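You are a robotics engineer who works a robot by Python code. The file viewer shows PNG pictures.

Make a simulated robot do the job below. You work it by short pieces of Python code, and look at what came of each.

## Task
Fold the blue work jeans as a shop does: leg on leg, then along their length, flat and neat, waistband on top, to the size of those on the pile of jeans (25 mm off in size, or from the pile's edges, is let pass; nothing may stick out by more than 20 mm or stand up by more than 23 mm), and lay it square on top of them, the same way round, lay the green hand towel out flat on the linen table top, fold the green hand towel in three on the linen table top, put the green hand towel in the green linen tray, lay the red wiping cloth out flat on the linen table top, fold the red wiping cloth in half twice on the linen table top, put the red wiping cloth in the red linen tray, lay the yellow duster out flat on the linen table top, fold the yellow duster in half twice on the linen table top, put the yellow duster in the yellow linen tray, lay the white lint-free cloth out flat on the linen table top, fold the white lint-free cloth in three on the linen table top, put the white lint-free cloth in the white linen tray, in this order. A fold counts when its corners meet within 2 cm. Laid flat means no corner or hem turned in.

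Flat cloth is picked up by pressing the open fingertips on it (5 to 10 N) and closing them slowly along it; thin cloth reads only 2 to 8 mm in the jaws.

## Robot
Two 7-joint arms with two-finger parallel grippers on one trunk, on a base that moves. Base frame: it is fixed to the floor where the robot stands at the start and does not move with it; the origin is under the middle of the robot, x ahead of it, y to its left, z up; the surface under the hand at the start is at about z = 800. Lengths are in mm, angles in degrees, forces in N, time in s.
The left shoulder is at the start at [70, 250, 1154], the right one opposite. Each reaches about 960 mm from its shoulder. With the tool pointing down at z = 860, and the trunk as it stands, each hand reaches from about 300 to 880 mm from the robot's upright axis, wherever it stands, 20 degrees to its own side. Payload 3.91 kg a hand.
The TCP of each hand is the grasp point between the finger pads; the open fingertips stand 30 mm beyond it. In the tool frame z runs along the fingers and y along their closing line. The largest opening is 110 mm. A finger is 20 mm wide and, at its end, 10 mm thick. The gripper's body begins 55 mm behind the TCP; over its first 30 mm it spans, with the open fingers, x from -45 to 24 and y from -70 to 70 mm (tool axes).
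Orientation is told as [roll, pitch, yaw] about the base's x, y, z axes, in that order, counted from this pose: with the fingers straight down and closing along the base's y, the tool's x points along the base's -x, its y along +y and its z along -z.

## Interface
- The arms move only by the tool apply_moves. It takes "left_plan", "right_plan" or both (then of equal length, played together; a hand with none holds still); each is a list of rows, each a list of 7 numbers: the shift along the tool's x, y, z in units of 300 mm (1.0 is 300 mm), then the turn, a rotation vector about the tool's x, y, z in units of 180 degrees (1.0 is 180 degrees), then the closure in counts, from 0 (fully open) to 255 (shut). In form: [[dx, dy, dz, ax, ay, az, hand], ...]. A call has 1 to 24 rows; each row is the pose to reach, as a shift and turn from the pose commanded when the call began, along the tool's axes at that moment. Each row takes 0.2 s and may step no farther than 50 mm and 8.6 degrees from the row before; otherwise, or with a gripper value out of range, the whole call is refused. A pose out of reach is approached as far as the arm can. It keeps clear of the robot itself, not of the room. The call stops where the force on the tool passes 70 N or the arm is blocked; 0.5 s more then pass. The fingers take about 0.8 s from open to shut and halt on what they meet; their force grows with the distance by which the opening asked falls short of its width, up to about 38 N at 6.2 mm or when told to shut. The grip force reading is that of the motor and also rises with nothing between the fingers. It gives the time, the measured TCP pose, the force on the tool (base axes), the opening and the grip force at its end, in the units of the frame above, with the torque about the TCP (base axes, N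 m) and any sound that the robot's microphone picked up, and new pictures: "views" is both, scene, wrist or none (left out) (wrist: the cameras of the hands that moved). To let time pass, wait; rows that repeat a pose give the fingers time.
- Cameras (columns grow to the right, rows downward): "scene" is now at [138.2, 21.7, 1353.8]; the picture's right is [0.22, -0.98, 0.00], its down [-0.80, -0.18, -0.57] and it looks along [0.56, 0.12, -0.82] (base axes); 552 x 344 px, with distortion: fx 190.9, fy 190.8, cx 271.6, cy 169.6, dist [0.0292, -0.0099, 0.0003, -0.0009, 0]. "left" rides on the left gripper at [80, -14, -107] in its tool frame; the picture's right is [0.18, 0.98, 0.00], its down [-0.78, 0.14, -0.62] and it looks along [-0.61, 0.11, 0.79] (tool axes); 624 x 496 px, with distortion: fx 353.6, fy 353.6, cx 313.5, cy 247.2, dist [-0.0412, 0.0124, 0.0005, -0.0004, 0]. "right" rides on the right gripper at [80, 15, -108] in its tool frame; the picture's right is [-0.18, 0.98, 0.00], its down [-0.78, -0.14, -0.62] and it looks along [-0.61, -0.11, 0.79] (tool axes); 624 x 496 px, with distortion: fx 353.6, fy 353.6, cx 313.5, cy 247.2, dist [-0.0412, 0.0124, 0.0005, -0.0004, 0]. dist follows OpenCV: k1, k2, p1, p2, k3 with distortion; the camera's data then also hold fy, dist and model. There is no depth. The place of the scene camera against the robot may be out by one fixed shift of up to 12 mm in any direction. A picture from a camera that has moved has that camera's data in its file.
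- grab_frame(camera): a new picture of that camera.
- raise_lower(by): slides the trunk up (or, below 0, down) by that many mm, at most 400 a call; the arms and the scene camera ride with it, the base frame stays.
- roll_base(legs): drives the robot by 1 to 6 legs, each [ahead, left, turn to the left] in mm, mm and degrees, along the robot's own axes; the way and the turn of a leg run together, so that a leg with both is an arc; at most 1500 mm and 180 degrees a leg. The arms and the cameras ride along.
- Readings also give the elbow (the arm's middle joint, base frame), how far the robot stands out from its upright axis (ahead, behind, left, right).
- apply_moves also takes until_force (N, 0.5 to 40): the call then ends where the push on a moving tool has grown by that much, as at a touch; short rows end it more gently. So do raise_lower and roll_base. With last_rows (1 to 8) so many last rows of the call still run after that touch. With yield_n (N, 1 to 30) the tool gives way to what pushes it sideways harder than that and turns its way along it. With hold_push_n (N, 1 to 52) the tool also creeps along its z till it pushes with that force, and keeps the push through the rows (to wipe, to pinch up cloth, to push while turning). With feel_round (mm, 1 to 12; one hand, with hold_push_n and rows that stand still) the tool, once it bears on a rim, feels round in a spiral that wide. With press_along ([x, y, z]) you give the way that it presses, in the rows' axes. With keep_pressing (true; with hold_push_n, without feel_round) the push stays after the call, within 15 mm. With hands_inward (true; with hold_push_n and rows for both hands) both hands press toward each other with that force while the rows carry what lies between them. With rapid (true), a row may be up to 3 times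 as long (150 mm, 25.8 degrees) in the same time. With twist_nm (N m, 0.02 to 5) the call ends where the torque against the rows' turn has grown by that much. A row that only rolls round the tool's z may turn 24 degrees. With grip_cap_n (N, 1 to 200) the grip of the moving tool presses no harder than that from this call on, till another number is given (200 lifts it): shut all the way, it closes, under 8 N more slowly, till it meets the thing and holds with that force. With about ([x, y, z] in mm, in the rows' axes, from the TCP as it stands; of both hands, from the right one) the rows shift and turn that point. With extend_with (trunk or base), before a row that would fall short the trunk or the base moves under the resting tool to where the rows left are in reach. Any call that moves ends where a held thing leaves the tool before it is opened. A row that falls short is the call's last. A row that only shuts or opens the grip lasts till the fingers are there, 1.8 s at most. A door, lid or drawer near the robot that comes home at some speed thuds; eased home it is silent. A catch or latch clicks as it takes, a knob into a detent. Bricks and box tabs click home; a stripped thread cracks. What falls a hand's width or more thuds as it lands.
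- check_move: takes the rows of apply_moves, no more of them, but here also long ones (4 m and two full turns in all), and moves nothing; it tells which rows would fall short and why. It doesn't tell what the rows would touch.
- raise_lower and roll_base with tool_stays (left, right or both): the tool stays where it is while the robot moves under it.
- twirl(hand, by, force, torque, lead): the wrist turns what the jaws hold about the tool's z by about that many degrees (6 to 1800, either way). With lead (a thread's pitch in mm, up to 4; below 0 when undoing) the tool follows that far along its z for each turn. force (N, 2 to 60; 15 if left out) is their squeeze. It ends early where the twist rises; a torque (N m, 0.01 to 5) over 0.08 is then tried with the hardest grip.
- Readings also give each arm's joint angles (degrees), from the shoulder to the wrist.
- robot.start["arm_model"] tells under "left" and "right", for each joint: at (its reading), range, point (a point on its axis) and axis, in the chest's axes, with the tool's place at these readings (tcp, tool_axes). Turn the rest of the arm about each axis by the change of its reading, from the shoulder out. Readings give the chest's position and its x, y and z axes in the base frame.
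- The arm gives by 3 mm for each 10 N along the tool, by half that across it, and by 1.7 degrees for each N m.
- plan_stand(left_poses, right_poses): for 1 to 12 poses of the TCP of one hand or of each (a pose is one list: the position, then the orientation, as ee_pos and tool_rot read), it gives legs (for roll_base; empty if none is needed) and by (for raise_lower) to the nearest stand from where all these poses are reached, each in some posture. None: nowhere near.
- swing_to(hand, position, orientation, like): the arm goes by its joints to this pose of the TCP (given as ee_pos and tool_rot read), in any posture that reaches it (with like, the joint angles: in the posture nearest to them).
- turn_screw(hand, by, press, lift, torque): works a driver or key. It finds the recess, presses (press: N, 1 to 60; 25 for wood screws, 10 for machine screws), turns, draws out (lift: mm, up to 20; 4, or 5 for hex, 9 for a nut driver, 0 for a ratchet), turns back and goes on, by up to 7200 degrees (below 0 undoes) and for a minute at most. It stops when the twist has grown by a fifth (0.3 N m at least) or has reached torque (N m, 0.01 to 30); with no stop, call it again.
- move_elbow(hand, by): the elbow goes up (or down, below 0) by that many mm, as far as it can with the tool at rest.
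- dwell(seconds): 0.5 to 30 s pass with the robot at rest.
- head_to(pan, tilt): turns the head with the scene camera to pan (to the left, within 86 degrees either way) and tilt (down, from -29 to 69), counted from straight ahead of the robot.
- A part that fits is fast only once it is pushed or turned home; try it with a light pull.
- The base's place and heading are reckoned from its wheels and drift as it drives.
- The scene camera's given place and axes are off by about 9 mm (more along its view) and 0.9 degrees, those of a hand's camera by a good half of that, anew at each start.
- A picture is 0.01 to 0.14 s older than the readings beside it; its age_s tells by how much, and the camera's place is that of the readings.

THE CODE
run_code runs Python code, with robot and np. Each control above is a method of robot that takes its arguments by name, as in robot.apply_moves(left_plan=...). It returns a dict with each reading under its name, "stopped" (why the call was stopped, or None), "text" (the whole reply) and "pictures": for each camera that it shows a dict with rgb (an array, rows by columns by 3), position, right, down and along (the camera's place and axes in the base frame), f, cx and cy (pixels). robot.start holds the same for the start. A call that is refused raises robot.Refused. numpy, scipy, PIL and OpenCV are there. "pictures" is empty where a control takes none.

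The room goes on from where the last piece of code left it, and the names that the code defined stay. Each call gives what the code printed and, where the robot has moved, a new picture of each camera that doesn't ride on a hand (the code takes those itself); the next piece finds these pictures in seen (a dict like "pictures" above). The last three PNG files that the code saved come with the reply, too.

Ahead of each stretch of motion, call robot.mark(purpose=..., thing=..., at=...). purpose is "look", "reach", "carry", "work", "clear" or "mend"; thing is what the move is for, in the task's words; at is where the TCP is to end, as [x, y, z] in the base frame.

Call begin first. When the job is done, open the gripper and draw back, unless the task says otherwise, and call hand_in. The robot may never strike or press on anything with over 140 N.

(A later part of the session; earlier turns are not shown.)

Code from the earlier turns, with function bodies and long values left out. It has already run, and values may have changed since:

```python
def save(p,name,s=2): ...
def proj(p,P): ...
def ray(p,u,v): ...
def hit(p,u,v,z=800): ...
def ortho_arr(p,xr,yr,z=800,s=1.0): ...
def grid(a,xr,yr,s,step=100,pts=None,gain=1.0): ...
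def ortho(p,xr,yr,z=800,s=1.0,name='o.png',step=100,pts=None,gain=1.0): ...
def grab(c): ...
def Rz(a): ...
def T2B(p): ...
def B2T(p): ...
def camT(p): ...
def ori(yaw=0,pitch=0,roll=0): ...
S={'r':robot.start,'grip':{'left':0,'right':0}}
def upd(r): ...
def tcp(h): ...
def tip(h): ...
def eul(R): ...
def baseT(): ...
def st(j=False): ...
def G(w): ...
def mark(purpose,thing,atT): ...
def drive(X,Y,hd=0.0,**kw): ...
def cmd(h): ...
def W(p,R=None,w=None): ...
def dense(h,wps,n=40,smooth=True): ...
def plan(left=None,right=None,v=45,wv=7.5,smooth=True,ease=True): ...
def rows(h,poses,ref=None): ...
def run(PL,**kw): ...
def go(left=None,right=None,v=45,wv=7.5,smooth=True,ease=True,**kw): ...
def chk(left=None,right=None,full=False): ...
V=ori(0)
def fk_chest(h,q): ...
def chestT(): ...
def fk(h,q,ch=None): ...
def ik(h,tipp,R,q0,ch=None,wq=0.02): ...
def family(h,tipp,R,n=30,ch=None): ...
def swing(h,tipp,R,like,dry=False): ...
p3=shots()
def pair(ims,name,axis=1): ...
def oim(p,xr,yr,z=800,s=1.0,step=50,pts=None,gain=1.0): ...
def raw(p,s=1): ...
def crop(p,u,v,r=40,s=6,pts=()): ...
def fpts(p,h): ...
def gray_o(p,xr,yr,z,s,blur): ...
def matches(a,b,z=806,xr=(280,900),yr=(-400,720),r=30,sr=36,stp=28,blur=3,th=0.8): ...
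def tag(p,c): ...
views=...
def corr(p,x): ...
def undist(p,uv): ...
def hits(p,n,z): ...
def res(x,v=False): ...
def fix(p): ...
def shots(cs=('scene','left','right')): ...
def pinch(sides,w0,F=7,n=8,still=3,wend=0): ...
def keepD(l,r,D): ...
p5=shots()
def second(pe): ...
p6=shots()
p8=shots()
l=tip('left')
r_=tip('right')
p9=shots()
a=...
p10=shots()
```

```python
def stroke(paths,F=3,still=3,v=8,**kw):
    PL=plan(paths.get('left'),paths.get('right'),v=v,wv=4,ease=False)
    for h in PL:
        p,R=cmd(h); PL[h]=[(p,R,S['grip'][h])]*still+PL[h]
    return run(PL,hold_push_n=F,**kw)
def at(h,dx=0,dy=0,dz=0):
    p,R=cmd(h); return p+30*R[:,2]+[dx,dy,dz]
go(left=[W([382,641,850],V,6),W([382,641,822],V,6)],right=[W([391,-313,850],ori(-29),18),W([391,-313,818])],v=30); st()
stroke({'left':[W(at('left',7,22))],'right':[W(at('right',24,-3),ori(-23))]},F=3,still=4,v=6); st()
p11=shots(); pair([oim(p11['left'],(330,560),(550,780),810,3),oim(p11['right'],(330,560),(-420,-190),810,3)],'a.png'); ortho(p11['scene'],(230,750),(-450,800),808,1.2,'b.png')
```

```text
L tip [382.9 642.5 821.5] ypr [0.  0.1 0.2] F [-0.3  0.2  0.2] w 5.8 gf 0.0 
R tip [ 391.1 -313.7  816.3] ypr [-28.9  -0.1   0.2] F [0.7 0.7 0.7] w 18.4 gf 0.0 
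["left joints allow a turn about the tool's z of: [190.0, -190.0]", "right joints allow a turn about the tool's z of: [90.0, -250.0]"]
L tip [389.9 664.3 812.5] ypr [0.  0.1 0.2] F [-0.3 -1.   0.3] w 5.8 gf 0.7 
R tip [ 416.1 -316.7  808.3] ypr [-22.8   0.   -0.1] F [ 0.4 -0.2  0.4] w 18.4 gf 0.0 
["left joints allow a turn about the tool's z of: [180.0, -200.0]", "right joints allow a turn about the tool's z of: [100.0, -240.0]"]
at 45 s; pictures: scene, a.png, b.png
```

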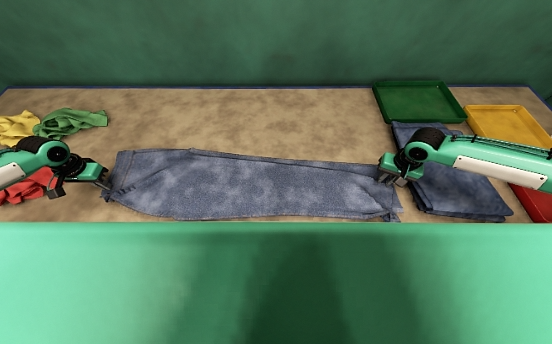

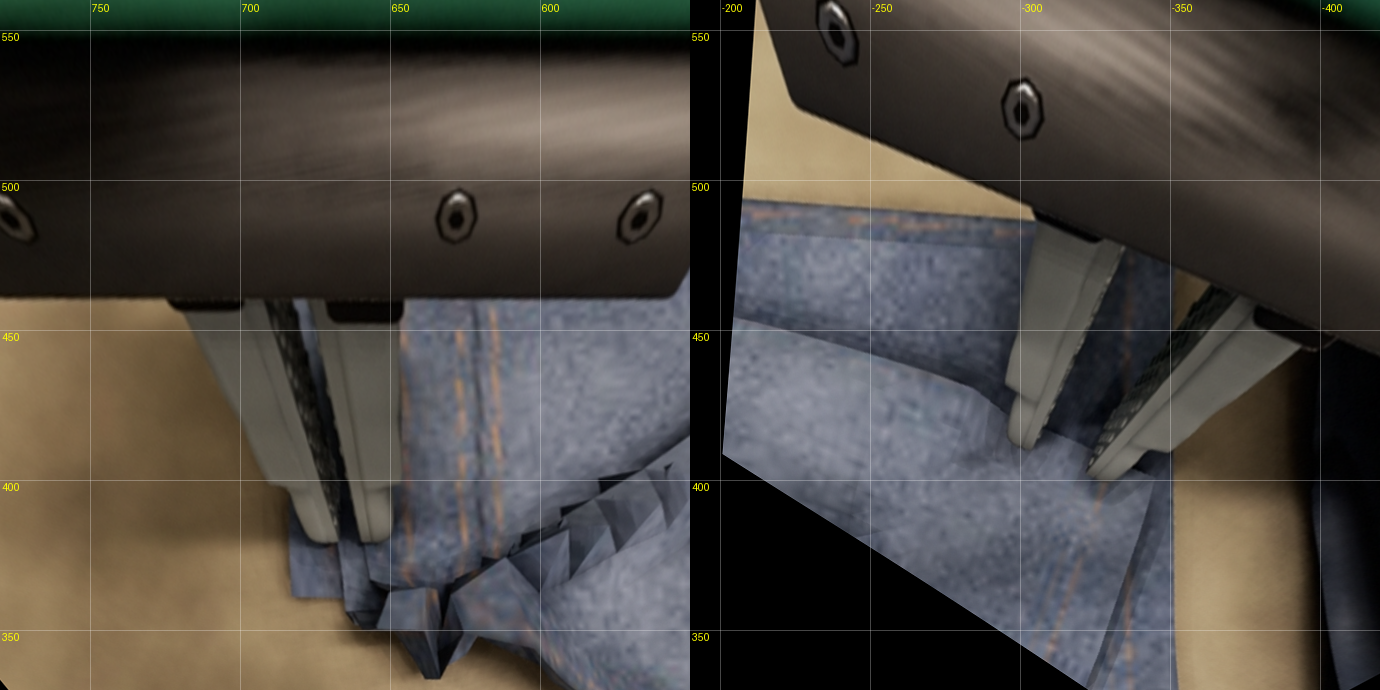

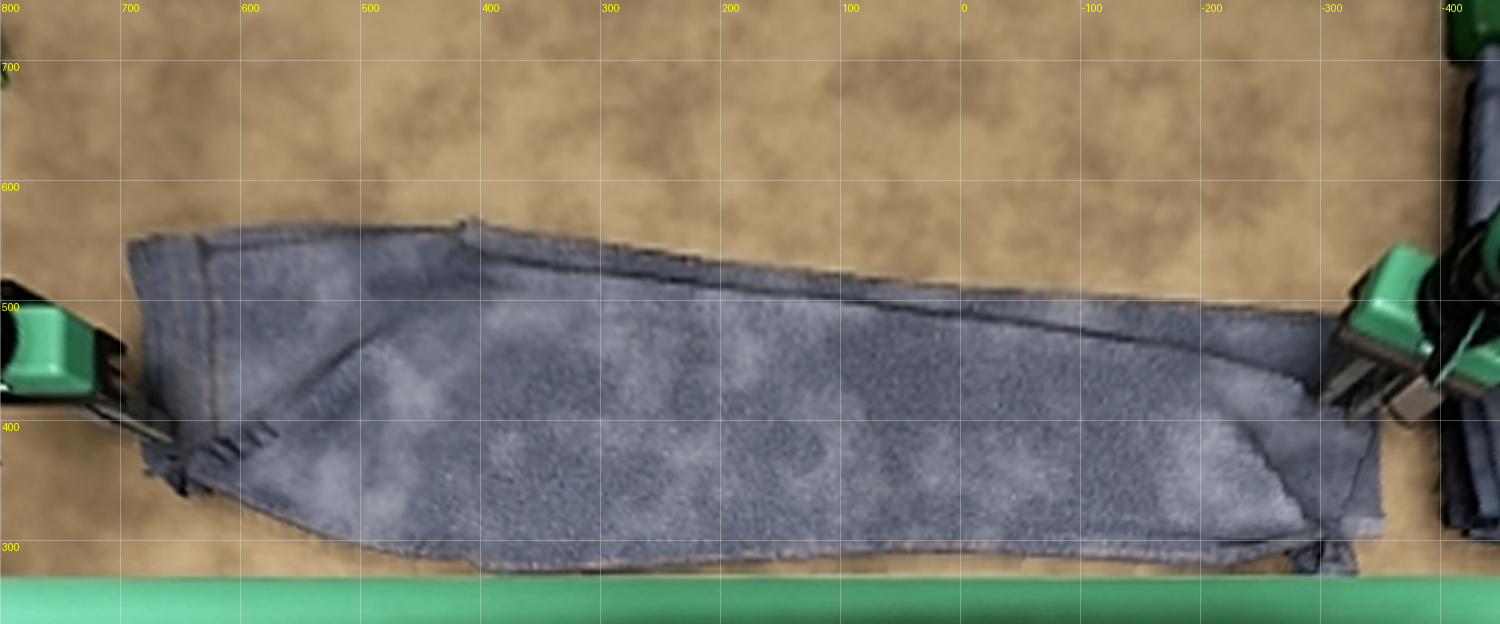

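```python
go(left=[W([386,650,817]),W([382,641,815]),W([382,641,809])],right=[W([409,-314,816]),W([403,-313,814]),W([403,-313,807])],v=8,ease=False); st()
stroke({'left':[W(at('left',7,24))],'right':[W(at('right',28,-3),ori(-16))]},F=3.5,still=4,v=6); st()
p11=shots(); pair([oim(p11['left'],(330,560),(550,780),810,3),oim(p11['right'],(330,560),(-420,-190),810,3)],'a.png'); ortho(p11['scene'],(230,750),(-450,800),808,1.2,'b.png')
```

```text
L tip [381.3 639.5 809.4] ypr [0.  0.1 0.2] F [ 0.  -0.5  0.7] w 5.8 gf 0.0 
R tip [ 402.6 -313.1  806.1] ypr [-22.9  -0.1  -0.1] F [ 0.1 -0.2  1.5] w 18.4 gf 0.0 
["left joints allow a turn about the tool's z of: [190.0, -190.0]", "right joints allow a turn about the tool's z of: [100.0, -240.0]"]
L tip [387.7 662.2 809.8] ypr [0.  0.2 0. ] F [-0.3 -2.8  3.3] w 5.9 gf 0.2 
R tip [ 428.5 -315.   805.1] ypr [-16.2   0.1   0.3] F [-1.8  1.1  3.3] w 18.4 gf 0.2 
["left joints allow a turn about the tool's z of: [180.0, -200.0]", "right joints allow a turn about the tool's z of: [110.0, -230.0]"]
at 48 s; pictures: scene, a.png, b.png
```

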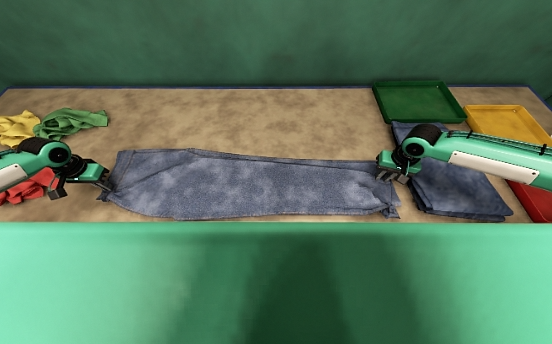

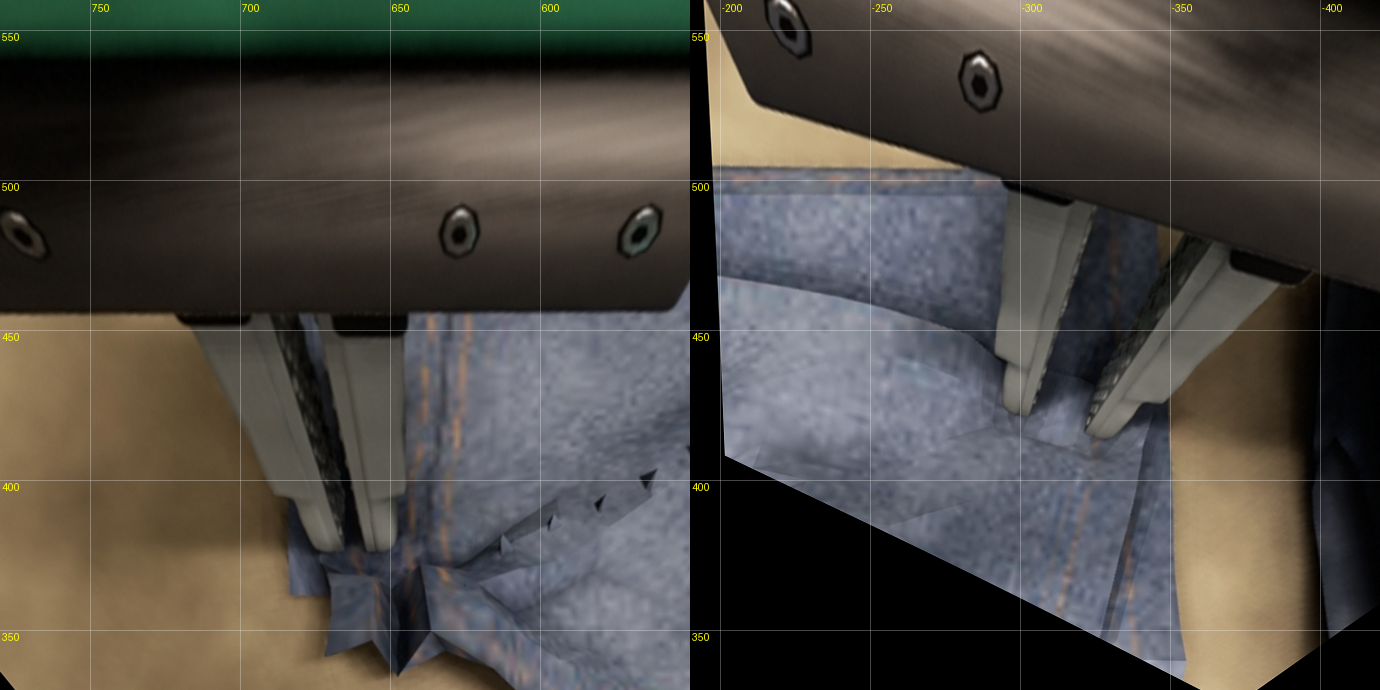

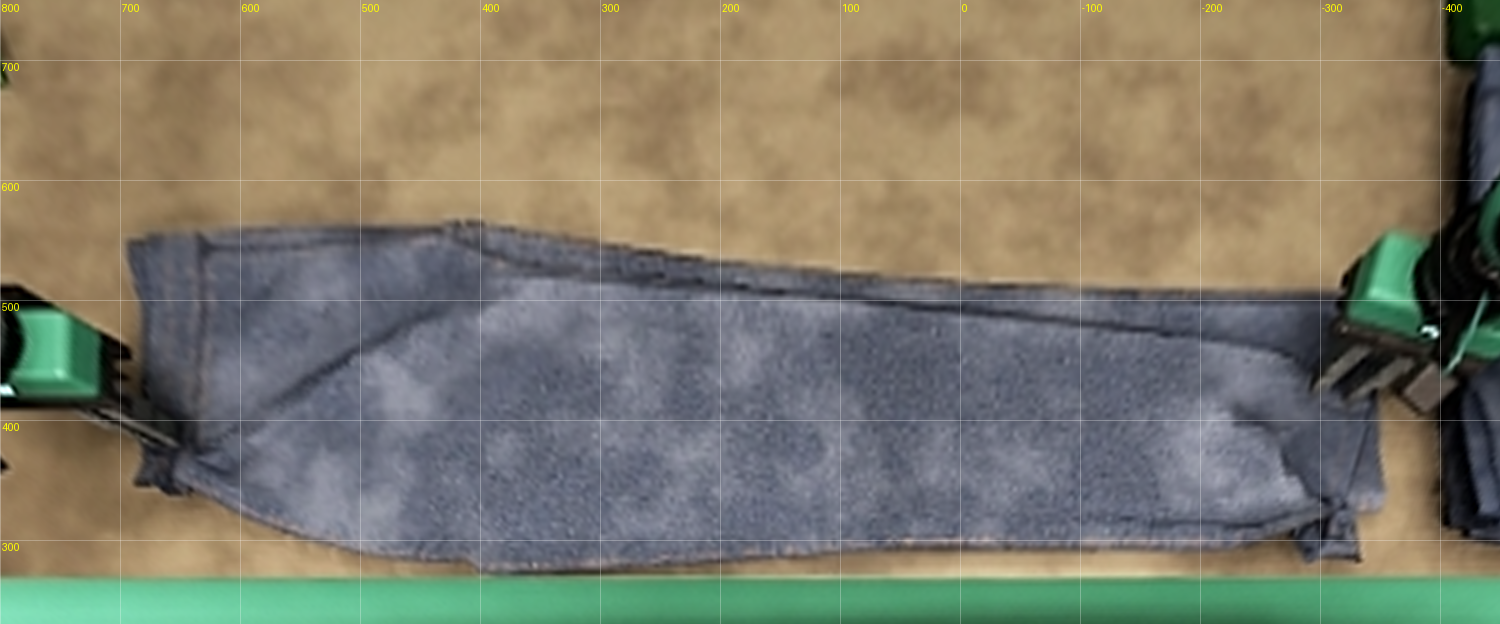

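```python
go(left=[W(at('left',0,0,20)),W([385,655,880])],right=[W(at('right',0,0,20)),W([420,-335,870],ori(70),46)]); st(True)
p12=shots(); pair([oim(p12['left'],(300,560),(520,760),810,3),oim(p12['right'],(270,530),(-420,-140),808,3)],'a.png'); pair([raw(p12['left'],1.2).rotate(180),raw(p12['right'],1.2).rotate(180)],'c.png')
```

```text
L tip [385.1 656.7 878.6] ypr [0.  0.  0.3] F [ 0.2 -0.6 -1.1] w 5.8 gf 0.1 [-13 101 -20 106  92 -56  15]
R tip [ 421.8 -336.5  871.2] ypr [70.2  0.2  0.1] F [-0.6  0.6 -0.2] w 46.3 gf 0.1 [ 64  77 -86 118  74 -74 -27]
["left joints allow a turn about the tool's z of: [180.0, -160.0]", "right joints allow a turn about the tool's z of: [200.0, -140.0]"]
at 52 s; pictures: scene, a.png, c.png
```

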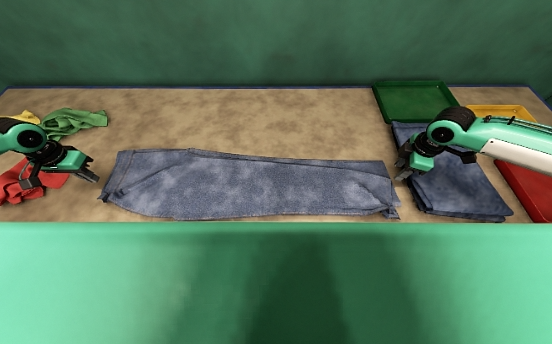

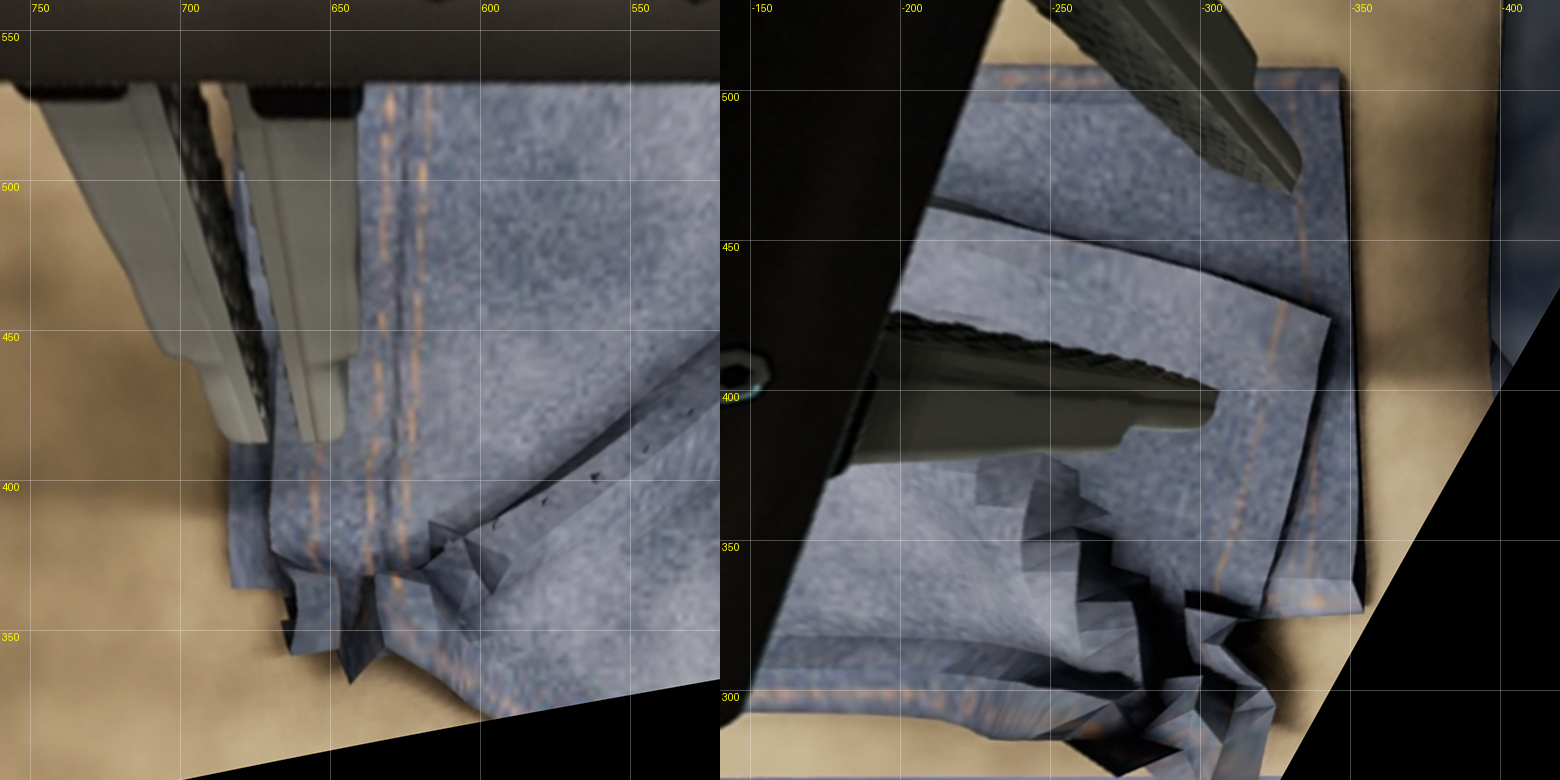

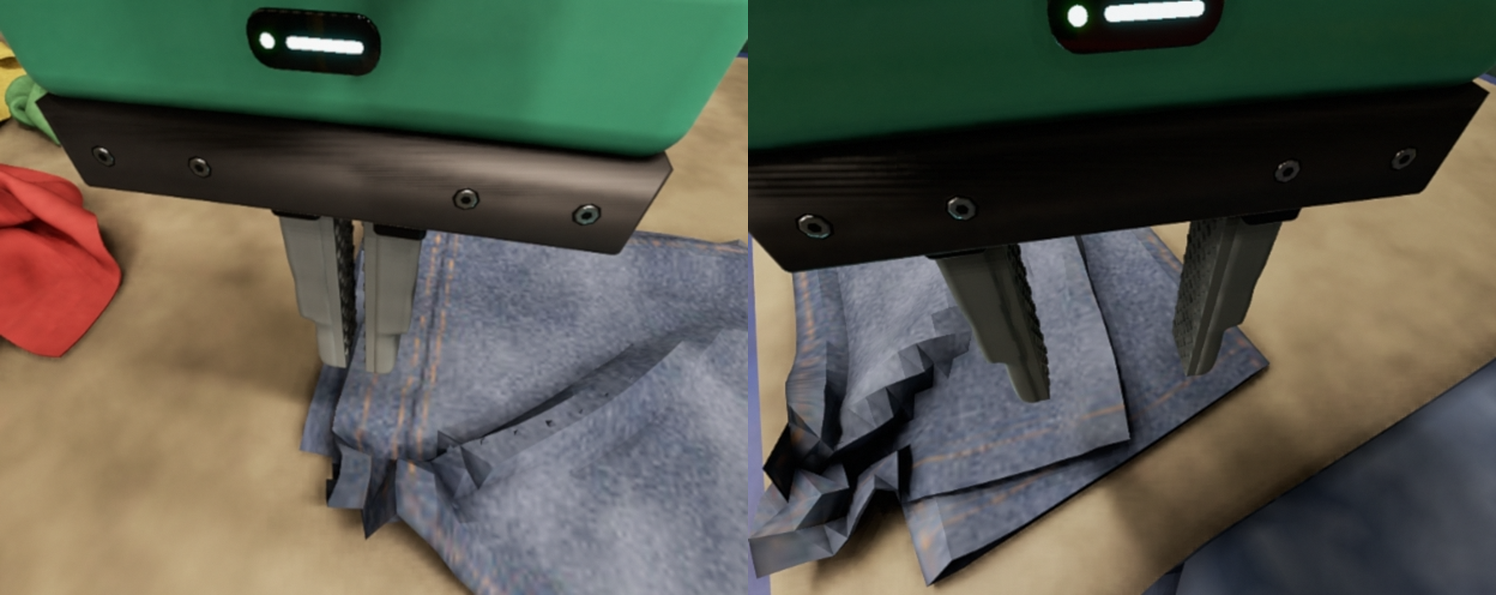

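```python
def pinch(sides,w0,F=7,n=8,still=3,wend=0,cap=None,wl=6):
    PL={}
    for h,d in sides.items():
        p,R=cmd(h); w=w0[h] if isinstance(w0,dict) else w0; L=[]
        for i in range(still): L.append((p,R,G(w)))
        for i in range(1,n+1):
            wi=w+(wend-w)*i/n
            s=np.zeros(3) if d is None else np.array(d,float)*(w-max(wi,wl))/2
            L.append((p+s,R,G(wi)))
        L.append(L[-1]); PL[h]=L
    kw={}
    if F: kw['hold_push_n']=F
    if cap: kw['grip_cap_n']=cap
    return run(PL,**kw)
go(right=[W([422.5,-320,825]),W([422.5,-320,806])],v=20); st()
pinch({'right':[-0.94,0.34,0]},46,F=2.5,cap=12,still=2); st()
p13=shots(('right',)); raw(p13['right'],1.5).rotate(180).save('a.png')
```

```text
L tip [385.  656.9 878.5] ypr [0.  0.  0.3] F [ 0.7 -0.1  0.1] w 5.8 gf 0.1 
R tip [ 422.  -320.   806.9] ypr [70.2  0.2  0.1] F [-0.  -0.6  1.9] w 45.9 gf 0.1 
["right joints allow a turn about the tool's z of: [200.0, -150.0]"]
L tip [385.  657.  878.5] ypr [0.  0.  0.3] F [-1.2 -0.3  0.5] w 5.8 gf 0.1 
R tip [ 402.5 -312.8  806.2] ypr [70.3  0.4  0. ] F [ 0.3 -0.4  2.8] w 8.7 gf 10.0 
["right joints allow a turn about the tool's z of: [190.0, -150.0]"]
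at 57 s; pictures: scene, a.png
```

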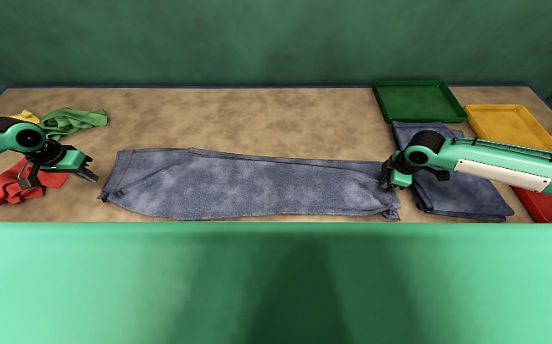

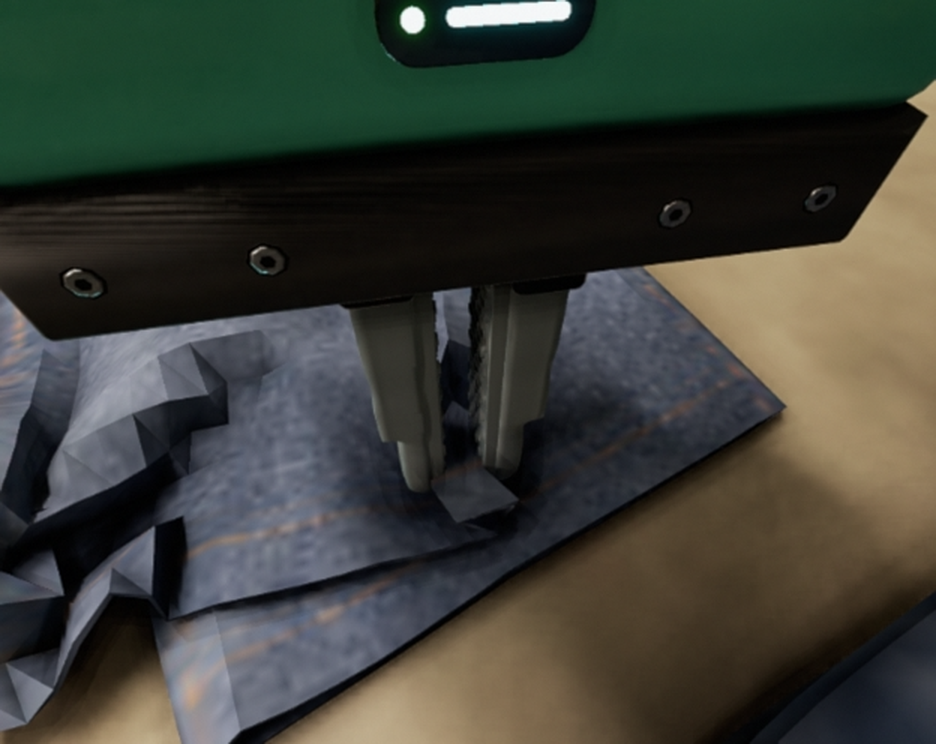

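```python
go(right=[W([406,-316,822]),W([445,-328,832],ori(82)),W([479,-329,820],ori(90))],v=15); st()
p13=shots(('right','scene')); oim(p13['right'],(270,560),(-420,-140),808,2.5).save('a.png'); ortho(p13['scene'],(230,750),(-450,800),808,1.2,'b.png')
```

```text
L tip [385.  657.  878.6] ypr [0.  0.  0.3] F [ 0.5 -0.4  0.1] w 5.8 gf 0.1 
R tip [ 480.  -330.5  820.1] ypr [89.8 -0.2 -0.1] F [-1.  1. -1.] w 8.4 gf 9.6 
["right joints allow a turn about the tool's z of: [220.0, -120.0]"]
at 59 s; pictures: scene, a.png, b.png
```

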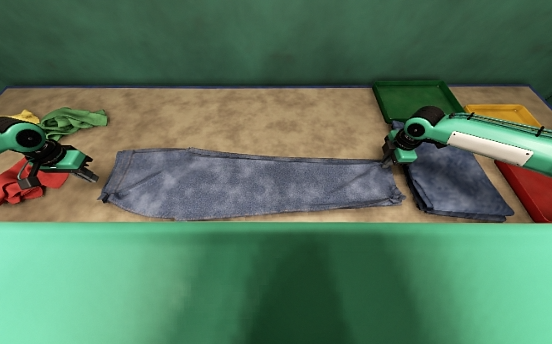

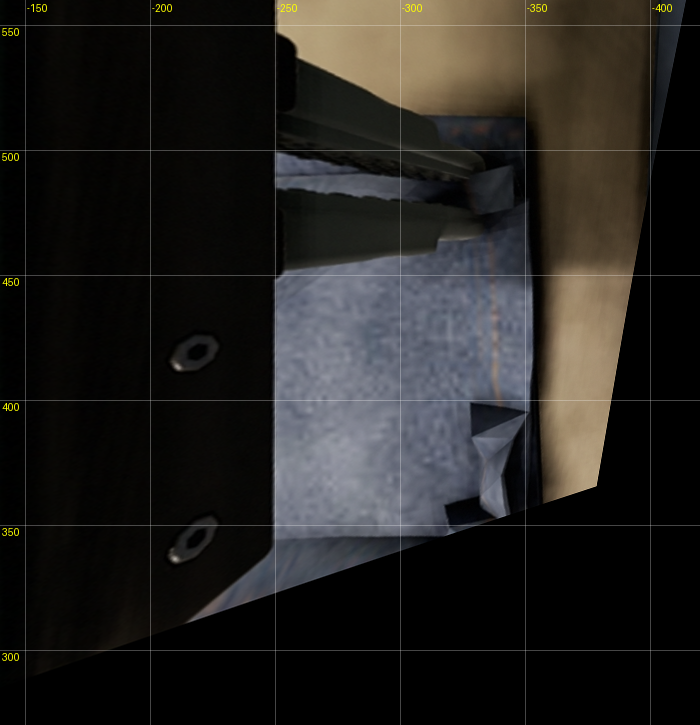

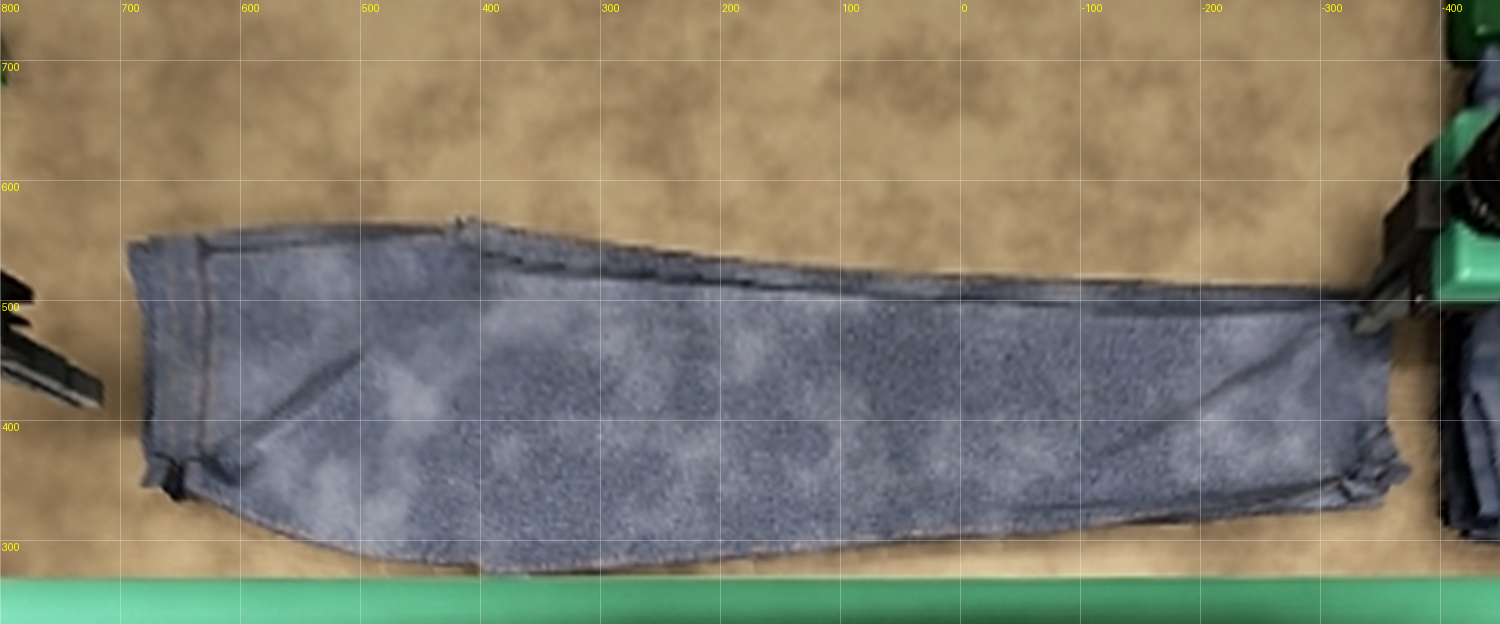

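```python
go(right=[W([480,-330,810])],v=10)
go(right=[W([488,-330,810],None,24),W([498,-330,811],None,44)],v=12,ease=False)
go(right=[W([498,-332,830]),W([410,-345,880],ori(90),44)]); st()
p14=shots(); pair([oim(p14['right'],(290,560),(-420,-200),810,2.8),raw(p14['right'],1.5).rotate(180)],'a.png'); ortho(p14['scene'],(230,750),(-450,800),808,1.2,'b.png')
```

```text
L tip [385.3 656.7 878.4] ypr [0.  0.  0.3] F [-0.1 -0.4  0. ] w 5.8 gf 0.1 
R tip [ 408.9 -345.2  879.6] ypr [89.8  0.3  0. ] F [-0.5 -0.3 -0.1] w 43.6 gf 0.0 
["right joints allow a turn about the tool's z of: [220.0, -120.0]"]
at 63 s; pictures: scene, a.png, b.png
```

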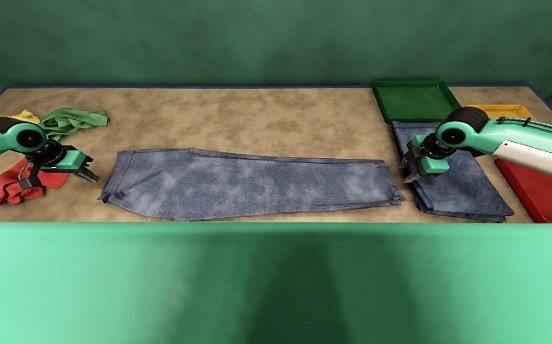

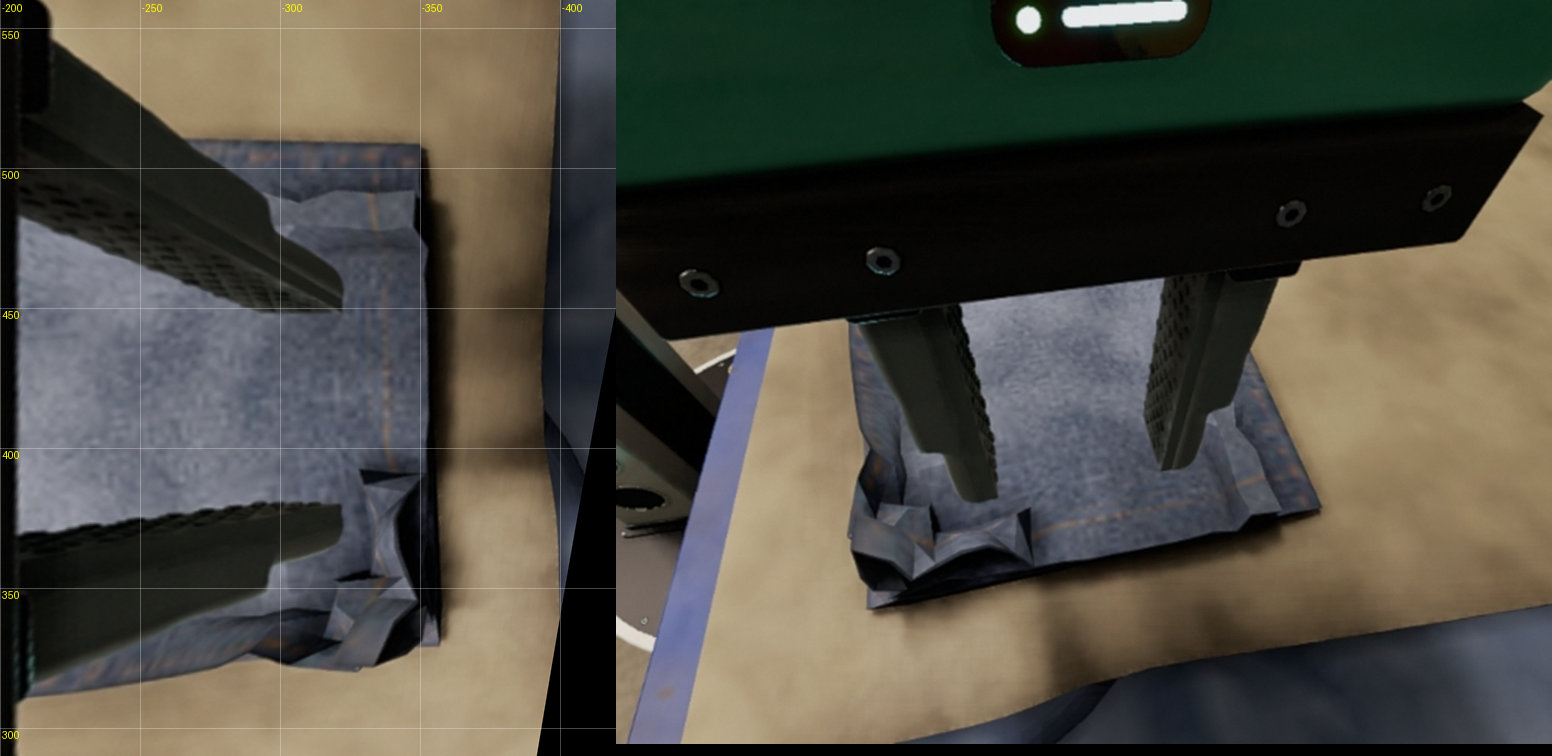

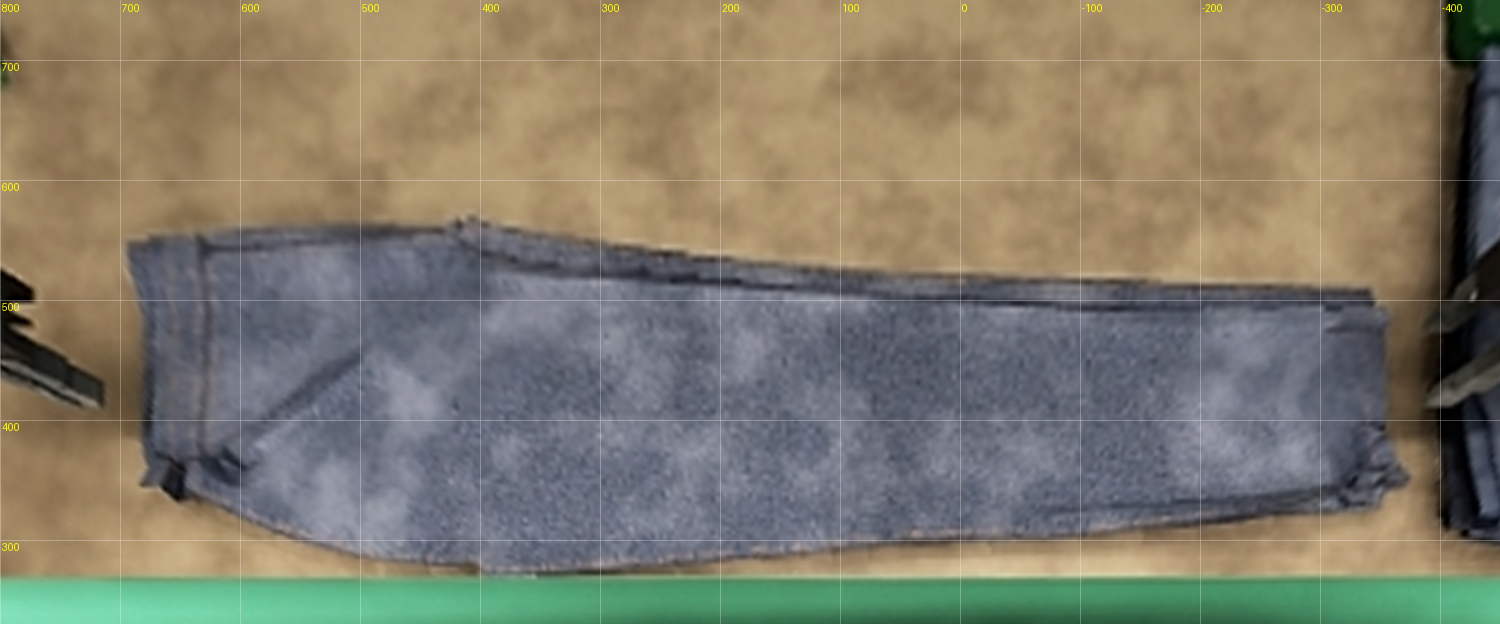

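```python
go(right=[W([385,-295,835],ori(80),0),W([380,-298,810],ori(80),0)],v=30)
go(right=[W([376,-325,809]),W([372,-368,808.5])],v=10); st()
go(right=[W([372,-360,835]),W([372,-300,835]),W([365,-292,810])],v=30)
go(right=[W([345,-322,809]),W([318,-362,808.5])],v=10); st()
go(right=[W([330,-360,835]),W([385,-345,880],ori(90))]); 
p14=shots(); pair([oim(p14['right'],(290,560),(-420,-200),810,2.8),raw(p14['right'],1.5).rotate(180)],'a.png'); ortho(p14['scene'],(230,750),(-450,800),808,1.2,'b.png')
```

```text
L tip [385.1 656.7 878.5] ypr [0.  0.  0.3] F [-0.6 -0.2  0. ] w 5.8 gf 0.0 
R tip [ 373.1 -369.6  808.4] ypr [80.1 -0.   0.2] F [-0.7 -0.4  0.9] w 0.0 gf 7.4 
["right joints allow a turn about the tool's z of: [210.0, -130.0]"]
L tip [385.  656.8 878.6] ypr [0.  0.  0.3] F [-0.5  0.4  0.7] w 5.8 gf 0.1 
R tip [ 317.6 -361.2  808.9] ypr [80.1  0.   0.3] F [-0.3 -0.   0.2] w 0.0 gf 6.7 
["right joints allow a turn about the tool's z of: [200.0, -130.0]"]
at 72 s; pictures: scene, a.png, b.png
```

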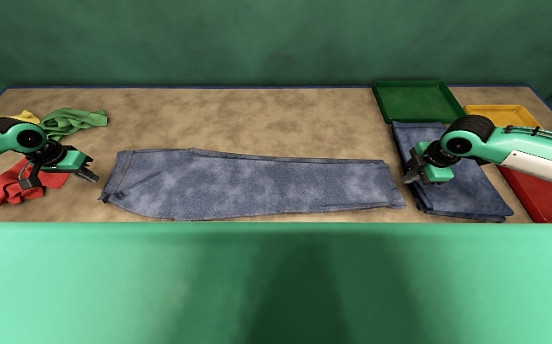

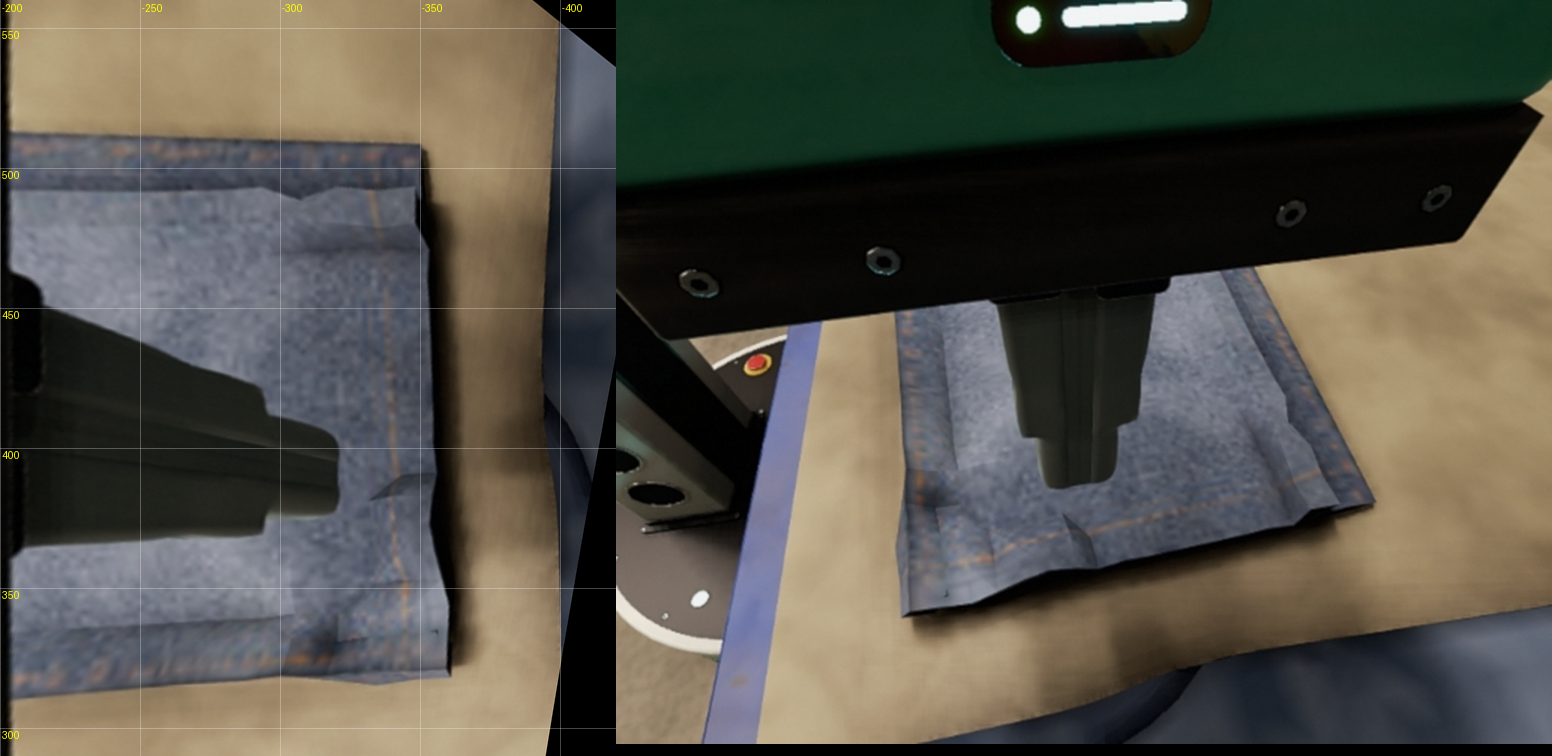

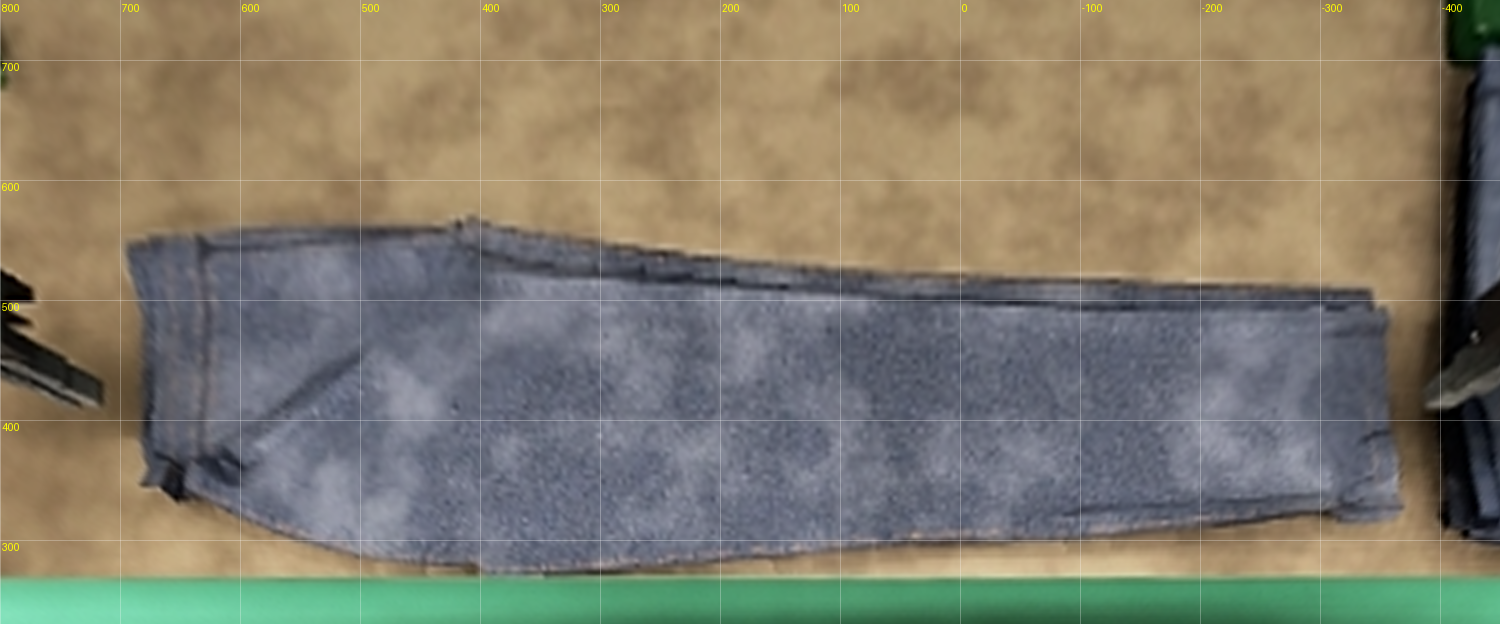

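```python
def tri(obs):
    A=np.zeros((3,3)); b=np.zeros(3)
    for p,u,v in obs:
        d=ray(p,u,v); d/=np.linalg.norm(d); Mx=np.eye(3)-np.outer(d,d); A+=Mx; b+=Mx@p['position']
    return np.linalg.solve(A,b)
def zscan(a,b,xr,yr,zs,blur=2.5):
    out=[]
    for z in zs:
        ga,_=gray_o(a,(xr[0]-30,xr[1]+30),(yr[0]-30,yr[1]+30),z,1,blur); gb,_=gray_o(b,(xr[0]-30,xr[1]+30),(yr[0]-30,yr[1]+30),z,1,blur)
        out.append(np.corrcoef(ga[30:-30,30:-30].ravel(),gb[30:-30,30:-30].ravel())[0,1])
    i=int(np.argmax(out)); return zs[i],round(out[i],2)
zs=np.arange(815,890,2)
A=[fix(views['s0']),fix(p3['scene']),p14['scene'],p9['scene'],p6['scene'],p10['right'],p5['right']]
for i,j,xr,yr in [(0,3,(400,620),(-580,-440)),(1,3,(420,620),(-600,-440)),(1,3,(400,500),(-600,-440)),(1,3,(530,630),(-600,-440)),(4,3,(330,600),(-600,-470)),(5,3,(480,600),(-500,-430)),(6,3,(590,640),(-520,-430))]:
    print(i,j,zscan(A[i],A[j],xr,yr,zs))
pair([oim(A[1],(250,720),(-720,-350),845,1.4,gain=1.6),oim(A[3],(250,720),(-720,-350),845,1.4,gain=1.6),oim(A[4],(250,720),(-720,-350),845,1.4,gain=1.6)],'a.png')
pair([raw(p8['right'],1.3).rotate(180),raw(p9['right'],1.3).rotate(180)],'b.png')
```

```text
0 3 (np.int64(815), np.float64(0.97))
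1 3 (np.int64(857), np.float64(0.96))
1 3 (np.int64(855), np.float64(0.95))
1 3 (np.int64(853), np.float64(0.96))
4 3 (np.int64(851), np.float64(0.99))
5 3 (np.int64(815), np.float64(0.02))
6 3 (np.int64(845), np.float64(0.34))
at 72 s; pictures: a.png, b.png
```

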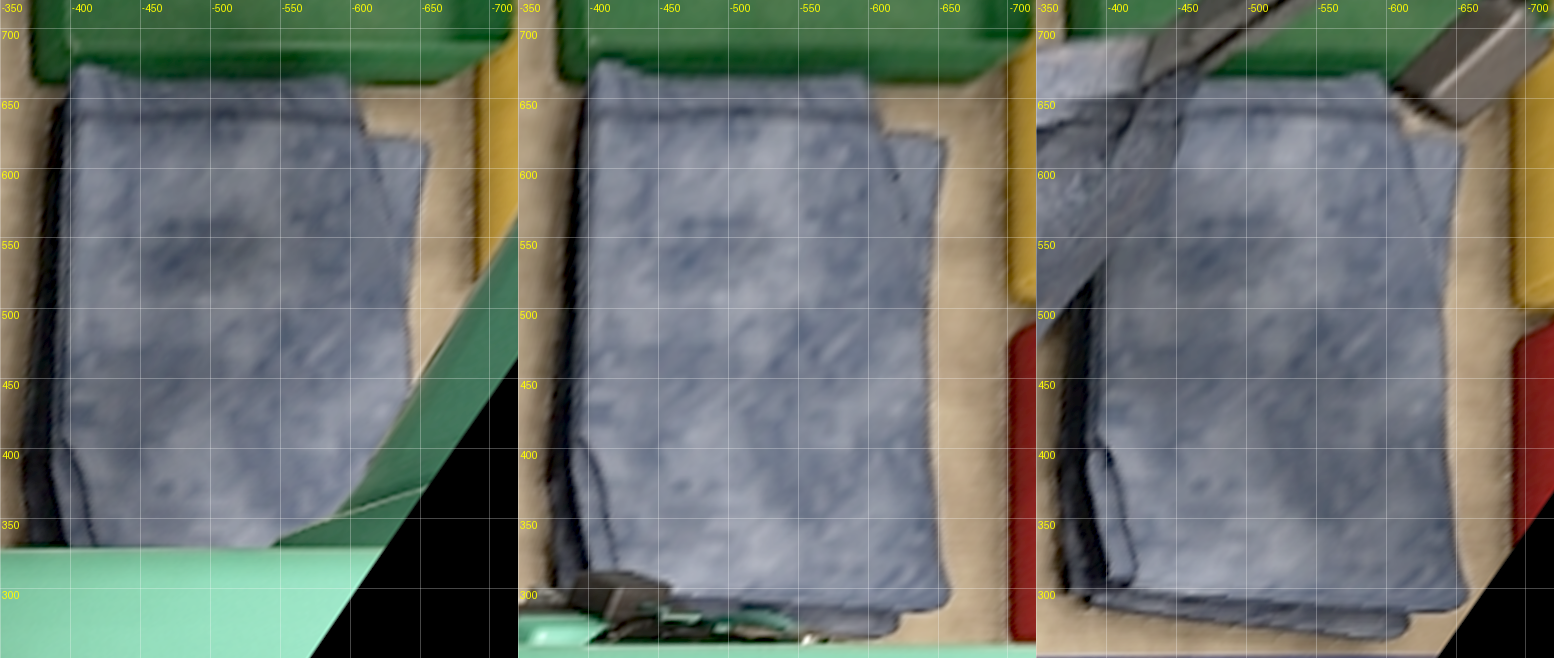

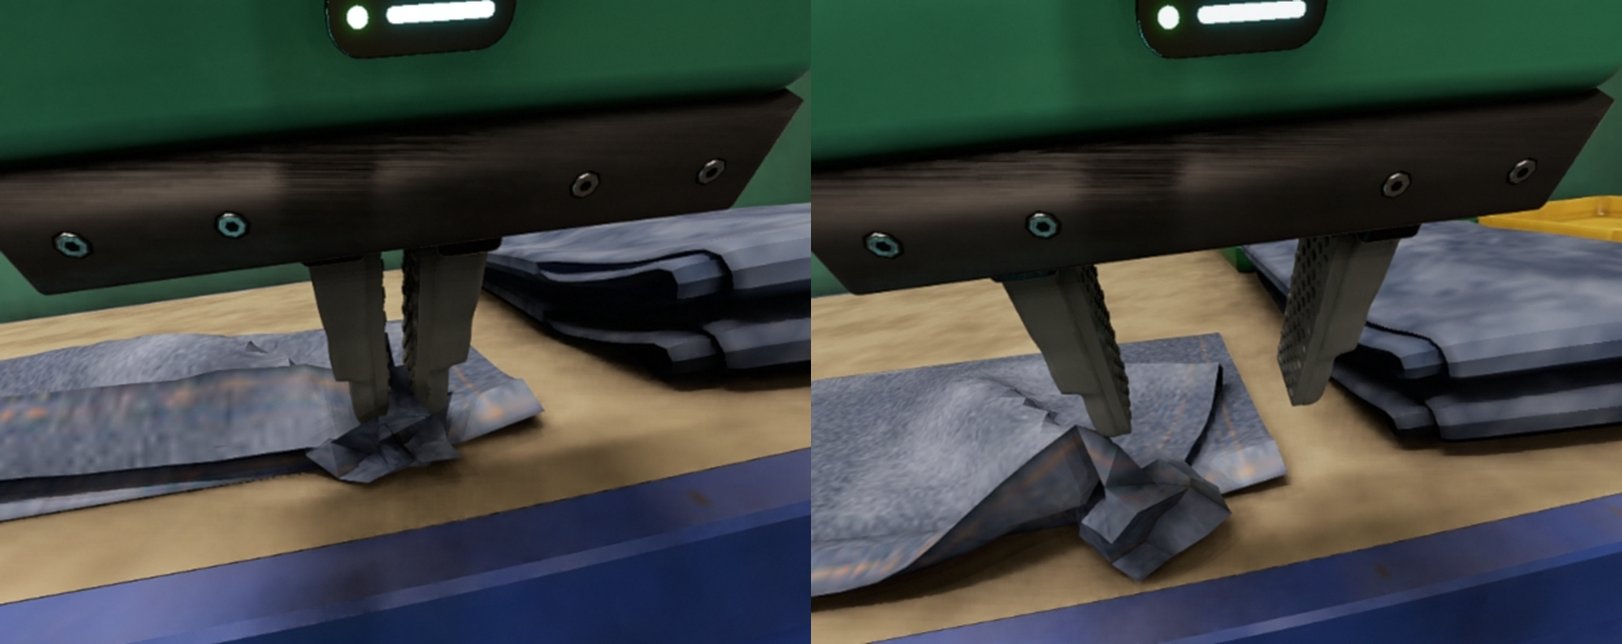

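```python
mark('mend','blue work jeans, top leg at waist and crotch',[515,345,836])
a=dict(left=[W([375,652,875],V,40),W([352,645,850],V,40)],right=[W([440,-100,890],ori(90),46),W([510,335,860],ori(90),46)])
chk(**a); go(**a); st(True)
p15=shots(); pair([oim(p15['left'],(300,450),(560,720),818,4),oim(p15['right'],(440,590),(270,470),808,4)],'a.png'); pair([raw(p15['left'],1.2).rotate(180),raw(p15['right'],1.2).rotate(180)],'c.png')
```

```text
17 rows; every row is in reach
L tip [353.7 645.1 849.3] ypr [-0.   0.   0.2] F [-0.5 -0.9  0.9] w 40.1 gf 0.0 [-13 103 -28 110  88 -48  19]
R tip [510.4 334.8 860.4] ypr [89.9 -0.2 -0.1] F [-0.9  0.6 -0.6] w 46.0 gf 0.0 [ 69 -20 -88  54  69 -85 -14]
["left joints allow a turn about the tool's z of: [190.0, -150.0]", "right joints allow a turn about the tool's z of: [120.0, -150.0]"]
at 76 s; pictures: scene, a.png, c.png
```

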